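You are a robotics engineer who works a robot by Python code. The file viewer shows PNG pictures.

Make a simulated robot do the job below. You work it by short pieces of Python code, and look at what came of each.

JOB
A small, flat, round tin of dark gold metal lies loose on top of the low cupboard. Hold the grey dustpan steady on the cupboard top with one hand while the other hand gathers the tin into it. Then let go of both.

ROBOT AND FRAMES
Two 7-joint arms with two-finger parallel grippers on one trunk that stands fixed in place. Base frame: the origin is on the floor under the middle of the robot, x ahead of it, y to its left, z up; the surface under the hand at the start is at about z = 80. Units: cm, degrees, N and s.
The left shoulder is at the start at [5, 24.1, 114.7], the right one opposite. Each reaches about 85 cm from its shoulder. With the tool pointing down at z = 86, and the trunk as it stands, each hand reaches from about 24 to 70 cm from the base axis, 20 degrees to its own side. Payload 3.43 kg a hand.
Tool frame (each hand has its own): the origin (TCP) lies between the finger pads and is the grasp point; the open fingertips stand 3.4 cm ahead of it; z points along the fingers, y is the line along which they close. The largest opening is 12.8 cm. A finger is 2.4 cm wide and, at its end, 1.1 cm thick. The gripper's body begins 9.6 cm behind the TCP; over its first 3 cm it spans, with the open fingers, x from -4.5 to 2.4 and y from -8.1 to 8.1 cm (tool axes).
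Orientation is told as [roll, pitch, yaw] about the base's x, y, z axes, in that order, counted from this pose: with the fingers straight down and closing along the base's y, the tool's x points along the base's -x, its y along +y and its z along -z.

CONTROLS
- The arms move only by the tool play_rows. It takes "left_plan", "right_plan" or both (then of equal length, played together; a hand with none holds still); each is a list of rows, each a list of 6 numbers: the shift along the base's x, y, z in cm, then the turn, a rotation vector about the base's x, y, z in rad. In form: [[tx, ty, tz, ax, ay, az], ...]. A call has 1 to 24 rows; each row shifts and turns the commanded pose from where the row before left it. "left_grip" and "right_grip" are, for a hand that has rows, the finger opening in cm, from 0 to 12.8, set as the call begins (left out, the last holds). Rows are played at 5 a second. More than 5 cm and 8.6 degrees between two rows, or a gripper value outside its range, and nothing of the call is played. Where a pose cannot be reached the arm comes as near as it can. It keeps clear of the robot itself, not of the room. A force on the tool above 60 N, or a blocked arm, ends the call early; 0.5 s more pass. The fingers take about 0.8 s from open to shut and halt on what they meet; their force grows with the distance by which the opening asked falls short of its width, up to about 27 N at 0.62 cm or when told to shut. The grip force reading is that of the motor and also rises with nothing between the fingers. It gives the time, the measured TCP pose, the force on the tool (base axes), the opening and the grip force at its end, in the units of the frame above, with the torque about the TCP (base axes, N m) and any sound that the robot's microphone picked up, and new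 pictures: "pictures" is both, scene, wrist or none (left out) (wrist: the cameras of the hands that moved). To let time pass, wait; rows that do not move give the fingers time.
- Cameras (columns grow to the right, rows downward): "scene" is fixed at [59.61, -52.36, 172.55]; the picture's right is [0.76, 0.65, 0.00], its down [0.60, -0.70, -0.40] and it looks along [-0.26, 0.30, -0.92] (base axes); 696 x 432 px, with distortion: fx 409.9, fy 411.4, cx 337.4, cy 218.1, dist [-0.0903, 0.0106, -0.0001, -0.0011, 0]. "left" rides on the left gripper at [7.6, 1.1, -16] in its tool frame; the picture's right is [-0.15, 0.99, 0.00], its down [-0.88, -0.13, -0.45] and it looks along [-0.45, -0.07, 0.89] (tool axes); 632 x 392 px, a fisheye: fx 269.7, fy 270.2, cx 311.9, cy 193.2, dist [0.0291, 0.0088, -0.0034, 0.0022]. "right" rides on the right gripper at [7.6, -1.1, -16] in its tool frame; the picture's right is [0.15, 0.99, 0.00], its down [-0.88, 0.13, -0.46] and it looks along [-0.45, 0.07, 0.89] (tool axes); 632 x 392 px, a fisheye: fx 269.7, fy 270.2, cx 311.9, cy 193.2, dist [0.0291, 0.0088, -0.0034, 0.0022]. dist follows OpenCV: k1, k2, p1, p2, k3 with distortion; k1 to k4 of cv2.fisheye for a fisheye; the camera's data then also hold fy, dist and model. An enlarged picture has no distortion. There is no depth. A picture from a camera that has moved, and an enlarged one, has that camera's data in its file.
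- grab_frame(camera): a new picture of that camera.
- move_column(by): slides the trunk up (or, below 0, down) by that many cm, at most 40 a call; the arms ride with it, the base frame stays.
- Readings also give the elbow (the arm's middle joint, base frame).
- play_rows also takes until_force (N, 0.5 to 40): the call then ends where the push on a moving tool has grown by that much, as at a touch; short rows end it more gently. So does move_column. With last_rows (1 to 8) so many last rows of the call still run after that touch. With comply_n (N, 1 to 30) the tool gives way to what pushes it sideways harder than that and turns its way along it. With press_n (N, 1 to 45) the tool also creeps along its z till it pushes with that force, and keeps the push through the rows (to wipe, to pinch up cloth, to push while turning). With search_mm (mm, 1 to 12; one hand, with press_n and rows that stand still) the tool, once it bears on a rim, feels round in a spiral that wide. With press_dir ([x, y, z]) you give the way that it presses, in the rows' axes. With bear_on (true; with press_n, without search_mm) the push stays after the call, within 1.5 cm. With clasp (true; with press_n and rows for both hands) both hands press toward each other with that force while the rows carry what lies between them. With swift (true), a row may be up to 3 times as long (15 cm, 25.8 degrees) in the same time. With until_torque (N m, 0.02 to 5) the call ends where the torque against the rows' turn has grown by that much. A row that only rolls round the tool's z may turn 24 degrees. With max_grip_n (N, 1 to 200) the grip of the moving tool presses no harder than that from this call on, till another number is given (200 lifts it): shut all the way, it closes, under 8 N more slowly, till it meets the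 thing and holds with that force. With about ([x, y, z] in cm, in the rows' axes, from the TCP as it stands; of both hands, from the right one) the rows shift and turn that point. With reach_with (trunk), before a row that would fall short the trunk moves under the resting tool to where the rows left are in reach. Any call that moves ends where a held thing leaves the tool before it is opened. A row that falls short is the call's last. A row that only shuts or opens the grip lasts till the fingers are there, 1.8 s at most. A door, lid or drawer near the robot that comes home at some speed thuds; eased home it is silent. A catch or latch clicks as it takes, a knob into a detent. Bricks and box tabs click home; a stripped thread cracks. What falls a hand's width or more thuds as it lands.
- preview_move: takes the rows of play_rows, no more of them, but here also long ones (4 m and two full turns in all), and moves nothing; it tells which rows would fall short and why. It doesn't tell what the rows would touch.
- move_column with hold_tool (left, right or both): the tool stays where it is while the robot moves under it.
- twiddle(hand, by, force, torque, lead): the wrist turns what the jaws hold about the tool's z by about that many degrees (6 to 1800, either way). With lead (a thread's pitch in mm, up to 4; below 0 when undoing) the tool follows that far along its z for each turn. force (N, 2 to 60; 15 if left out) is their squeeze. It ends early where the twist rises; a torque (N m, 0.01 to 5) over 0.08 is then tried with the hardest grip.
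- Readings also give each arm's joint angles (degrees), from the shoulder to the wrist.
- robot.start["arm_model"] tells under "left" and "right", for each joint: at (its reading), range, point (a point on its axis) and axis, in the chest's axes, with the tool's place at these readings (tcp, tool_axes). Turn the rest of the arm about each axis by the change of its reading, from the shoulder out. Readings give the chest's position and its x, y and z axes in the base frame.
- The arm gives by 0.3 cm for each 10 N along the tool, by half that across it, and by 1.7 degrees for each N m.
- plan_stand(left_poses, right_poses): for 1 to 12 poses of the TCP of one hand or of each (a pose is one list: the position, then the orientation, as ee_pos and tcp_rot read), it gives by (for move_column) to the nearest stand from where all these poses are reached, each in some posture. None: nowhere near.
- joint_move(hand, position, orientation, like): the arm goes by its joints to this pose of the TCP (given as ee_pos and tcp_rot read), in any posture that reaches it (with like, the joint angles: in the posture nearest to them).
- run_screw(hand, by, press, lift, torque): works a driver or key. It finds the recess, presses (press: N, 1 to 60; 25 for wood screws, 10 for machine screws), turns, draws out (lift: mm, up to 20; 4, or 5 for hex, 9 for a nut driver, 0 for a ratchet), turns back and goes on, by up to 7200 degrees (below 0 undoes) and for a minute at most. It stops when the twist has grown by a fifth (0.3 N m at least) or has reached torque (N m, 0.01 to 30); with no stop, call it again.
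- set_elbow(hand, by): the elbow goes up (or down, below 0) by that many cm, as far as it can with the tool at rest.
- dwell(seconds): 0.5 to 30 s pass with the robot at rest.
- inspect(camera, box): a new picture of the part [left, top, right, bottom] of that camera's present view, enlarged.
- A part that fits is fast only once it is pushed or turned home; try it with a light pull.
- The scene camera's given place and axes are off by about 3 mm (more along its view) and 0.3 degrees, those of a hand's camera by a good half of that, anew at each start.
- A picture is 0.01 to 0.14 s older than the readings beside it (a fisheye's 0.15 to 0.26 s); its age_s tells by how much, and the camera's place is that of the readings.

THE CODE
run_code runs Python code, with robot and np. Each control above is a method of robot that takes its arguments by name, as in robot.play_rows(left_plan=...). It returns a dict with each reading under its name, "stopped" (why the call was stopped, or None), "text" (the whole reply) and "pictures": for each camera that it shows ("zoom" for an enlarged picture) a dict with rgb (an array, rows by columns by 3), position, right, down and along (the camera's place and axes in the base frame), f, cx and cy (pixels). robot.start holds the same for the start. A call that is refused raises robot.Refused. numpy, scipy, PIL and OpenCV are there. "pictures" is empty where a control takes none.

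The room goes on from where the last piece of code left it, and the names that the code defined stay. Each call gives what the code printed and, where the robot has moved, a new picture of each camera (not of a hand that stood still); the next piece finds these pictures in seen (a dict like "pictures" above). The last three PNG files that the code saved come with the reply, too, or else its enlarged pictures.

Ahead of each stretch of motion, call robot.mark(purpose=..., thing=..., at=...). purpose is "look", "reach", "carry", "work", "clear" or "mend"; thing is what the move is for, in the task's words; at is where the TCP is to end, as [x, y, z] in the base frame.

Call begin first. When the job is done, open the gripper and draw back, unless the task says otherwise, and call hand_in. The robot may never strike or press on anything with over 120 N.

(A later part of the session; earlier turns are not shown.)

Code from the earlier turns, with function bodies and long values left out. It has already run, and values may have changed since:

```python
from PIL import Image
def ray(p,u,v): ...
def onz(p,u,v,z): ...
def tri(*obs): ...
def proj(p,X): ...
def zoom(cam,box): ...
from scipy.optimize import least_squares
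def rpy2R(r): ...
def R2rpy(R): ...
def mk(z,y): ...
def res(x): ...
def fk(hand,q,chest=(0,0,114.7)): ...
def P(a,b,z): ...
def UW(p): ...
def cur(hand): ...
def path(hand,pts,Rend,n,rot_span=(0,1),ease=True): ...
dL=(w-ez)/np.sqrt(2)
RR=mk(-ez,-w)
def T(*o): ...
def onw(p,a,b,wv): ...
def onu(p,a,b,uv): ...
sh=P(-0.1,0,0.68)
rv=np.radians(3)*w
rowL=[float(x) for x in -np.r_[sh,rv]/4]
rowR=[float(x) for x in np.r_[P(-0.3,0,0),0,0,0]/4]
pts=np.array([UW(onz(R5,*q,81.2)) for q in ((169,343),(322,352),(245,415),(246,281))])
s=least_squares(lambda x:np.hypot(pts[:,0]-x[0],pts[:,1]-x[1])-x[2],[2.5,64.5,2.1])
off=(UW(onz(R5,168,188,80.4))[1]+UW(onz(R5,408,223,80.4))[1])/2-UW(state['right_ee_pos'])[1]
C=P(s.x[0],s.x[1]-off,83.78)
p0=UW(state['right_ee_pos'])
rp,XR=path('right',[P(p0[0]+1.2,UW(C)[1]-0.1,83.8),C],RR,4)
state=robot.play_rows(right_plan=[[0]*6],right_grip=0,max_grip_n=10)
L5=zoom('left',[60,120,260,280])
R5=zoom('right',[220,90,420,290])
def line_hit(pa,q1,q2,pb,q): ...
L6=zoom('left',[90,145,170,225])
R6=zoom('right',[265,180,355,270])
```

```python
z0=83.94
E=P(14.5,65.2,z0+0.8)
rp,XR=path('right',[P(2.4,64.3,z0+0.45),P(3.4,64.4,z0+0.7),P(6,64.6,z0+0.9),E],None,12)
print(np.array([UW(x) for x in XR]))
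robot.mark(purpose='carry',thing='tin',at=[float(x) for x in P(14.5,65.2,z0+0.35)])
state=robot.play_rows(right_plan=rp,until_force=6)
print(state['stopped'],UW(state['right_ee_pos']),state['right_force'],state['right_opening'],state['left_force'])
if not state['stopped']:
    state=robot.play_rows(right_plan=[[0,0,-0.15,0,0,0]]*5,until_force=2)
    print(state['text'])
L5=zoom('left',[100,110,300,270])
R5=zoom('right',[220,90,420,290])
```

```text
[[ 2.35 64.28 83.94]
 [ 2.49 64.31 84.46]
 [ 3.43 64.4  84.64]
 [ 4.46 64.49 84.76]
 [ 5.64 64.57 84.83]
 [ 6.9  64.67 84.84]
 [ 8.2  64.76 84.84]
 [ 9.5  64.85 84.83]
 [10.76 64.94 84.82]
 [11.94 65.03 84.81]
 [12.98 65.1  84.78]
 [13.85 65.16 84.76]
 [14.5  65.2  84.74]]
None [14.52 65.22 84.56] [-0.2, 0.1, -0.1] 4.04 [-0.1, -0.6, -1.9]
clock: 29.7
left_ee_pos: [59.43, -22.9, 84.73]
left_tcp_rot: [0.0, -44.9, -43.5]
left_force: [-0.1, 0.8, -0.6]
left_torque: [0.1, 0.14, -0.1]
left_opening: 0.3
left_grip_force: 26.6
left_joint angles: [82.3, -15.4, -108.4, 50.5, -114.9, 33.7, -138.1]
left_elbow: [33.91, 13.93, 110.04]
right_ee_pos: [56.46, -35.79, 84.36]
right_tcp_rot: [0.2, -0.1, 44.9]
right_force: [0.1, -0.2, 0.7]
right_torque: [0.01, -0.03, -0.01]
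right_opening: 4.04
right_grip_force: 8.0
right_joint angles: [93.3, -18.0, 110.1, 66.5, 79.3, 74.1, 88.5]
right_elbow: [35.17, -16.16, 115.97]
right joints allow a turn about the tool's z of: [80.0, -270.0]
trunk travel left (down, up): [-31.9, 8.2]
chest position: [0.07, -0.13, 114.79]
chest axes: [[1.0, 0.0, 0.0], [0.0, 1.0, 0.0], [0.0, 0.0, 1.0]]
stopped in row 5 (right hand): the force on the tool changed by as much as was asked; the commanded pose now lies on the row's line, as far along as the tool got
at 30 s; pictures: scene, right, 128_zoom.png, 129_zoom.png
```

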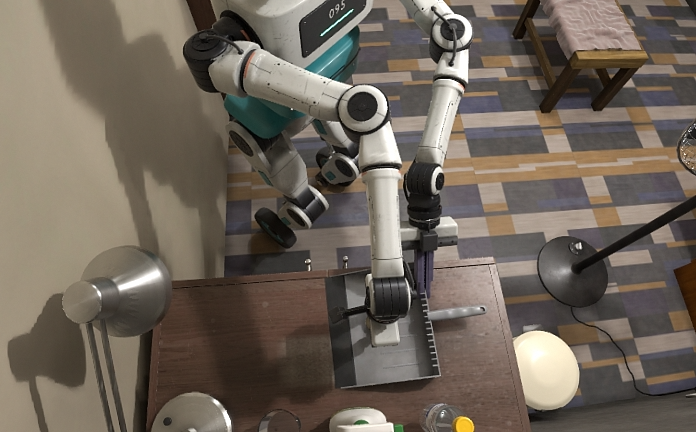

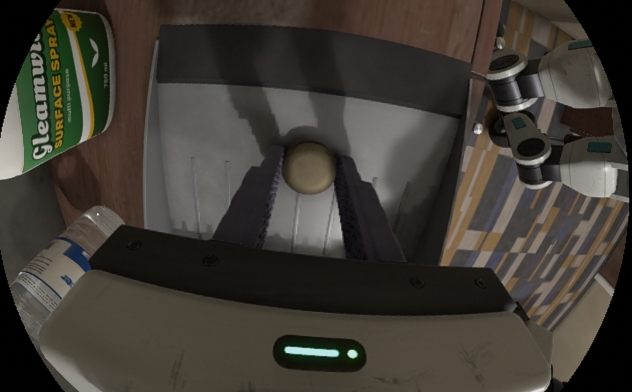

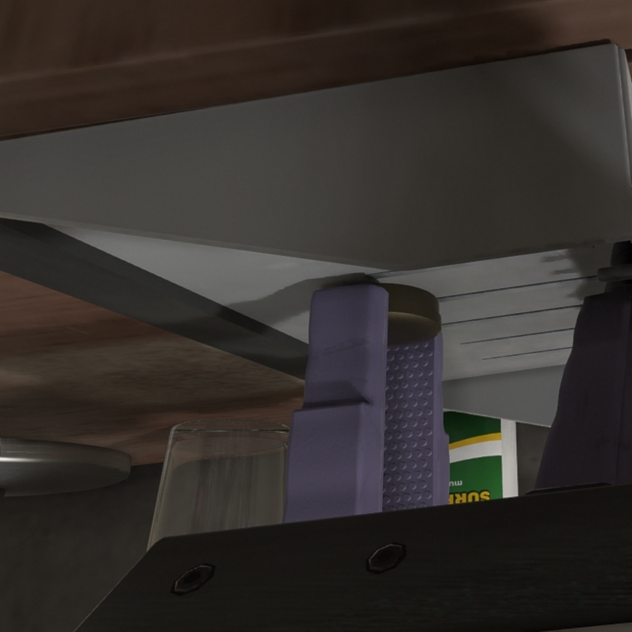

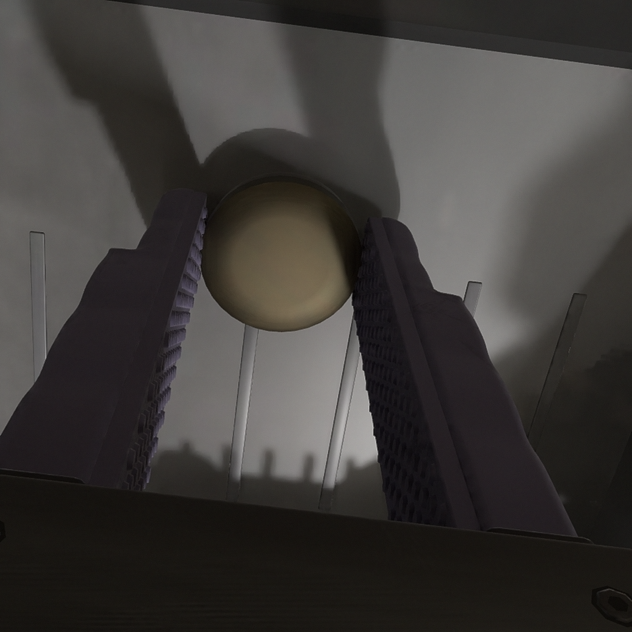

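```python
ER=P(3,58,101)
robot.mark(purpose='clear',thing='tin',at=[float(x) for x in ER])
state=robot.play_rows(right_plan=[[0]*6],right_grip=7.5)
print(state['stopped'],state['right_opening'])
assert state['right_opening']>6
rp,XR=path('right',[P(14.0,65.1,88.5),P(9,62.5,96),ER],None,9)
state=robot.play_rows(right_plan=rp)
print(state['stopped'],UW(state['right_ee_pos']),state['left_force'])
pl=np.array(state['left_ee_pos']);EL=pl-20*dL
robot.mark(purpose='clear',thing='grey dustpan',at=[float(x) for x in EL])
state=robot.play_rows(left_plan=[[0]*6],left_grip=6.0)
print(state['stopped'],state['left_opening'],state['left_force'])
assert state['left_opening']>5
lp,XL=path('left',[EL],None,8)
state=robot.play_rows(left_plan=lp)
print(state['text'])
S8=zoom('scene',[250,230,520,420])
S9=zoom('scene',[240,340,500,432])
S10=zoom('scene',[40,200,300,432])
```

```text
None 7.5
None [  2.91  58.07 101.13] [-0.5, 0.4, 0.7]
None 5.99 [0.4, 0.7, -0.6]
clock: 36.1
left_ee_pos: [49.42, -12.93, 98.88]
left_tcp_rot: [0.0, -44.9, -43.3]
left_force: [0.2, -0.5, 0.4]
left_torque: [-0.03, -0.01, 0.02]
left_opening: 5.99
left_grip_force: 0.2
left_joint angles: [103.0, 10.9, -101.8, 102.8, -119.9, 51.4, -115.6]
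left_elbow: [35.3, 28.0, 120.95]
right_ee_pos: [43.12, -39.12, 101.07]
right_tcp_rot: [0.1, 0.3, 45.0]
right_force: [0.5, 0.1, -0.1]
right_torque: [0.01, -0.03, -0.05]
right_opening: 7.5
right_grip_force: 0.1
right_joint angles: [137.6, -16.1, 132.5, 100.2, 44.3, 64.9, 79.6]
right_elbow: [26.15, -16.88, 136.28]
left joints allow a turn about the tool's z of: [110.0, -340.0]
trunk travel left (down, up): [-31.9, 8.2]
chest position: [0.08, -0.14, 114.75]
chest axes: [[1.0, 0.0, -0.0001], [0.0, 1.0, 0.0001], [0.0001, -0.0001, 1.0]]
at 36 s; pictures: scene, right, left, 135_zoom.png, 136_zoom.png, 137_zoom.png
```

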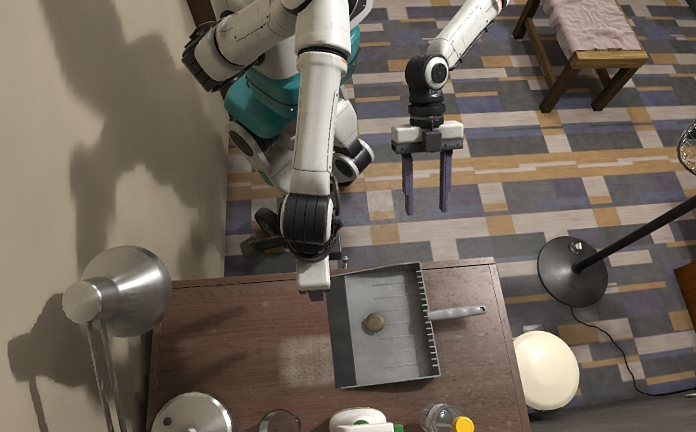

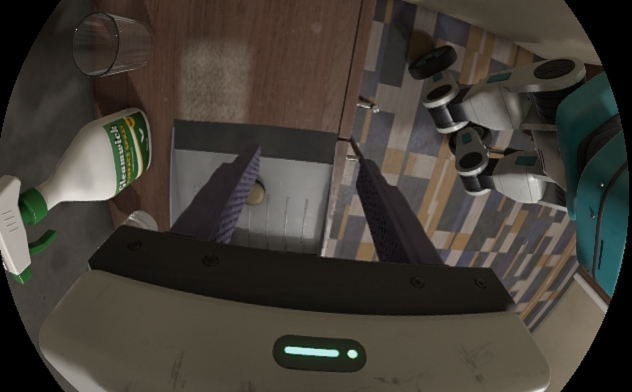

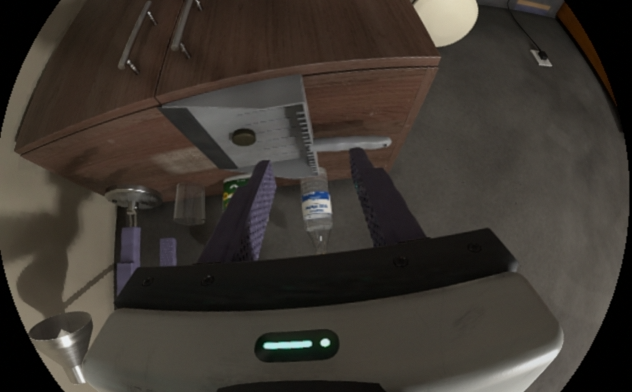

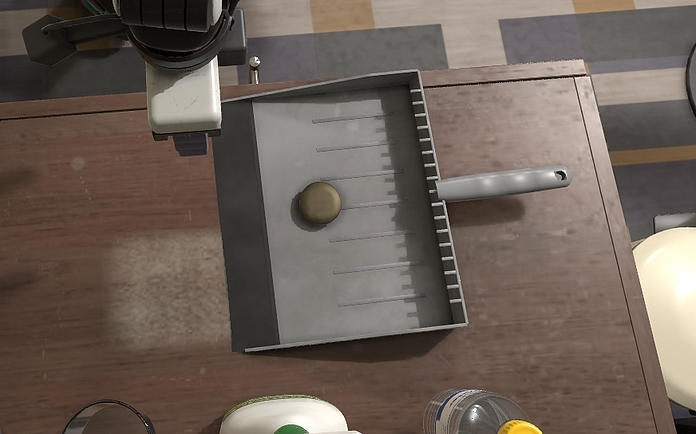

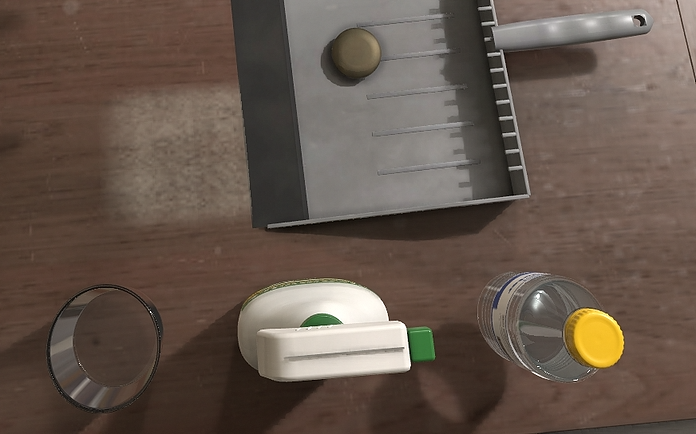

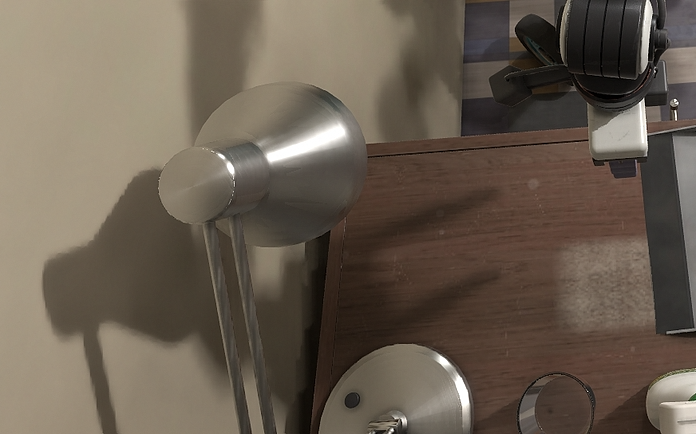

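Request:
hand_in()

```text
Handed in.
```

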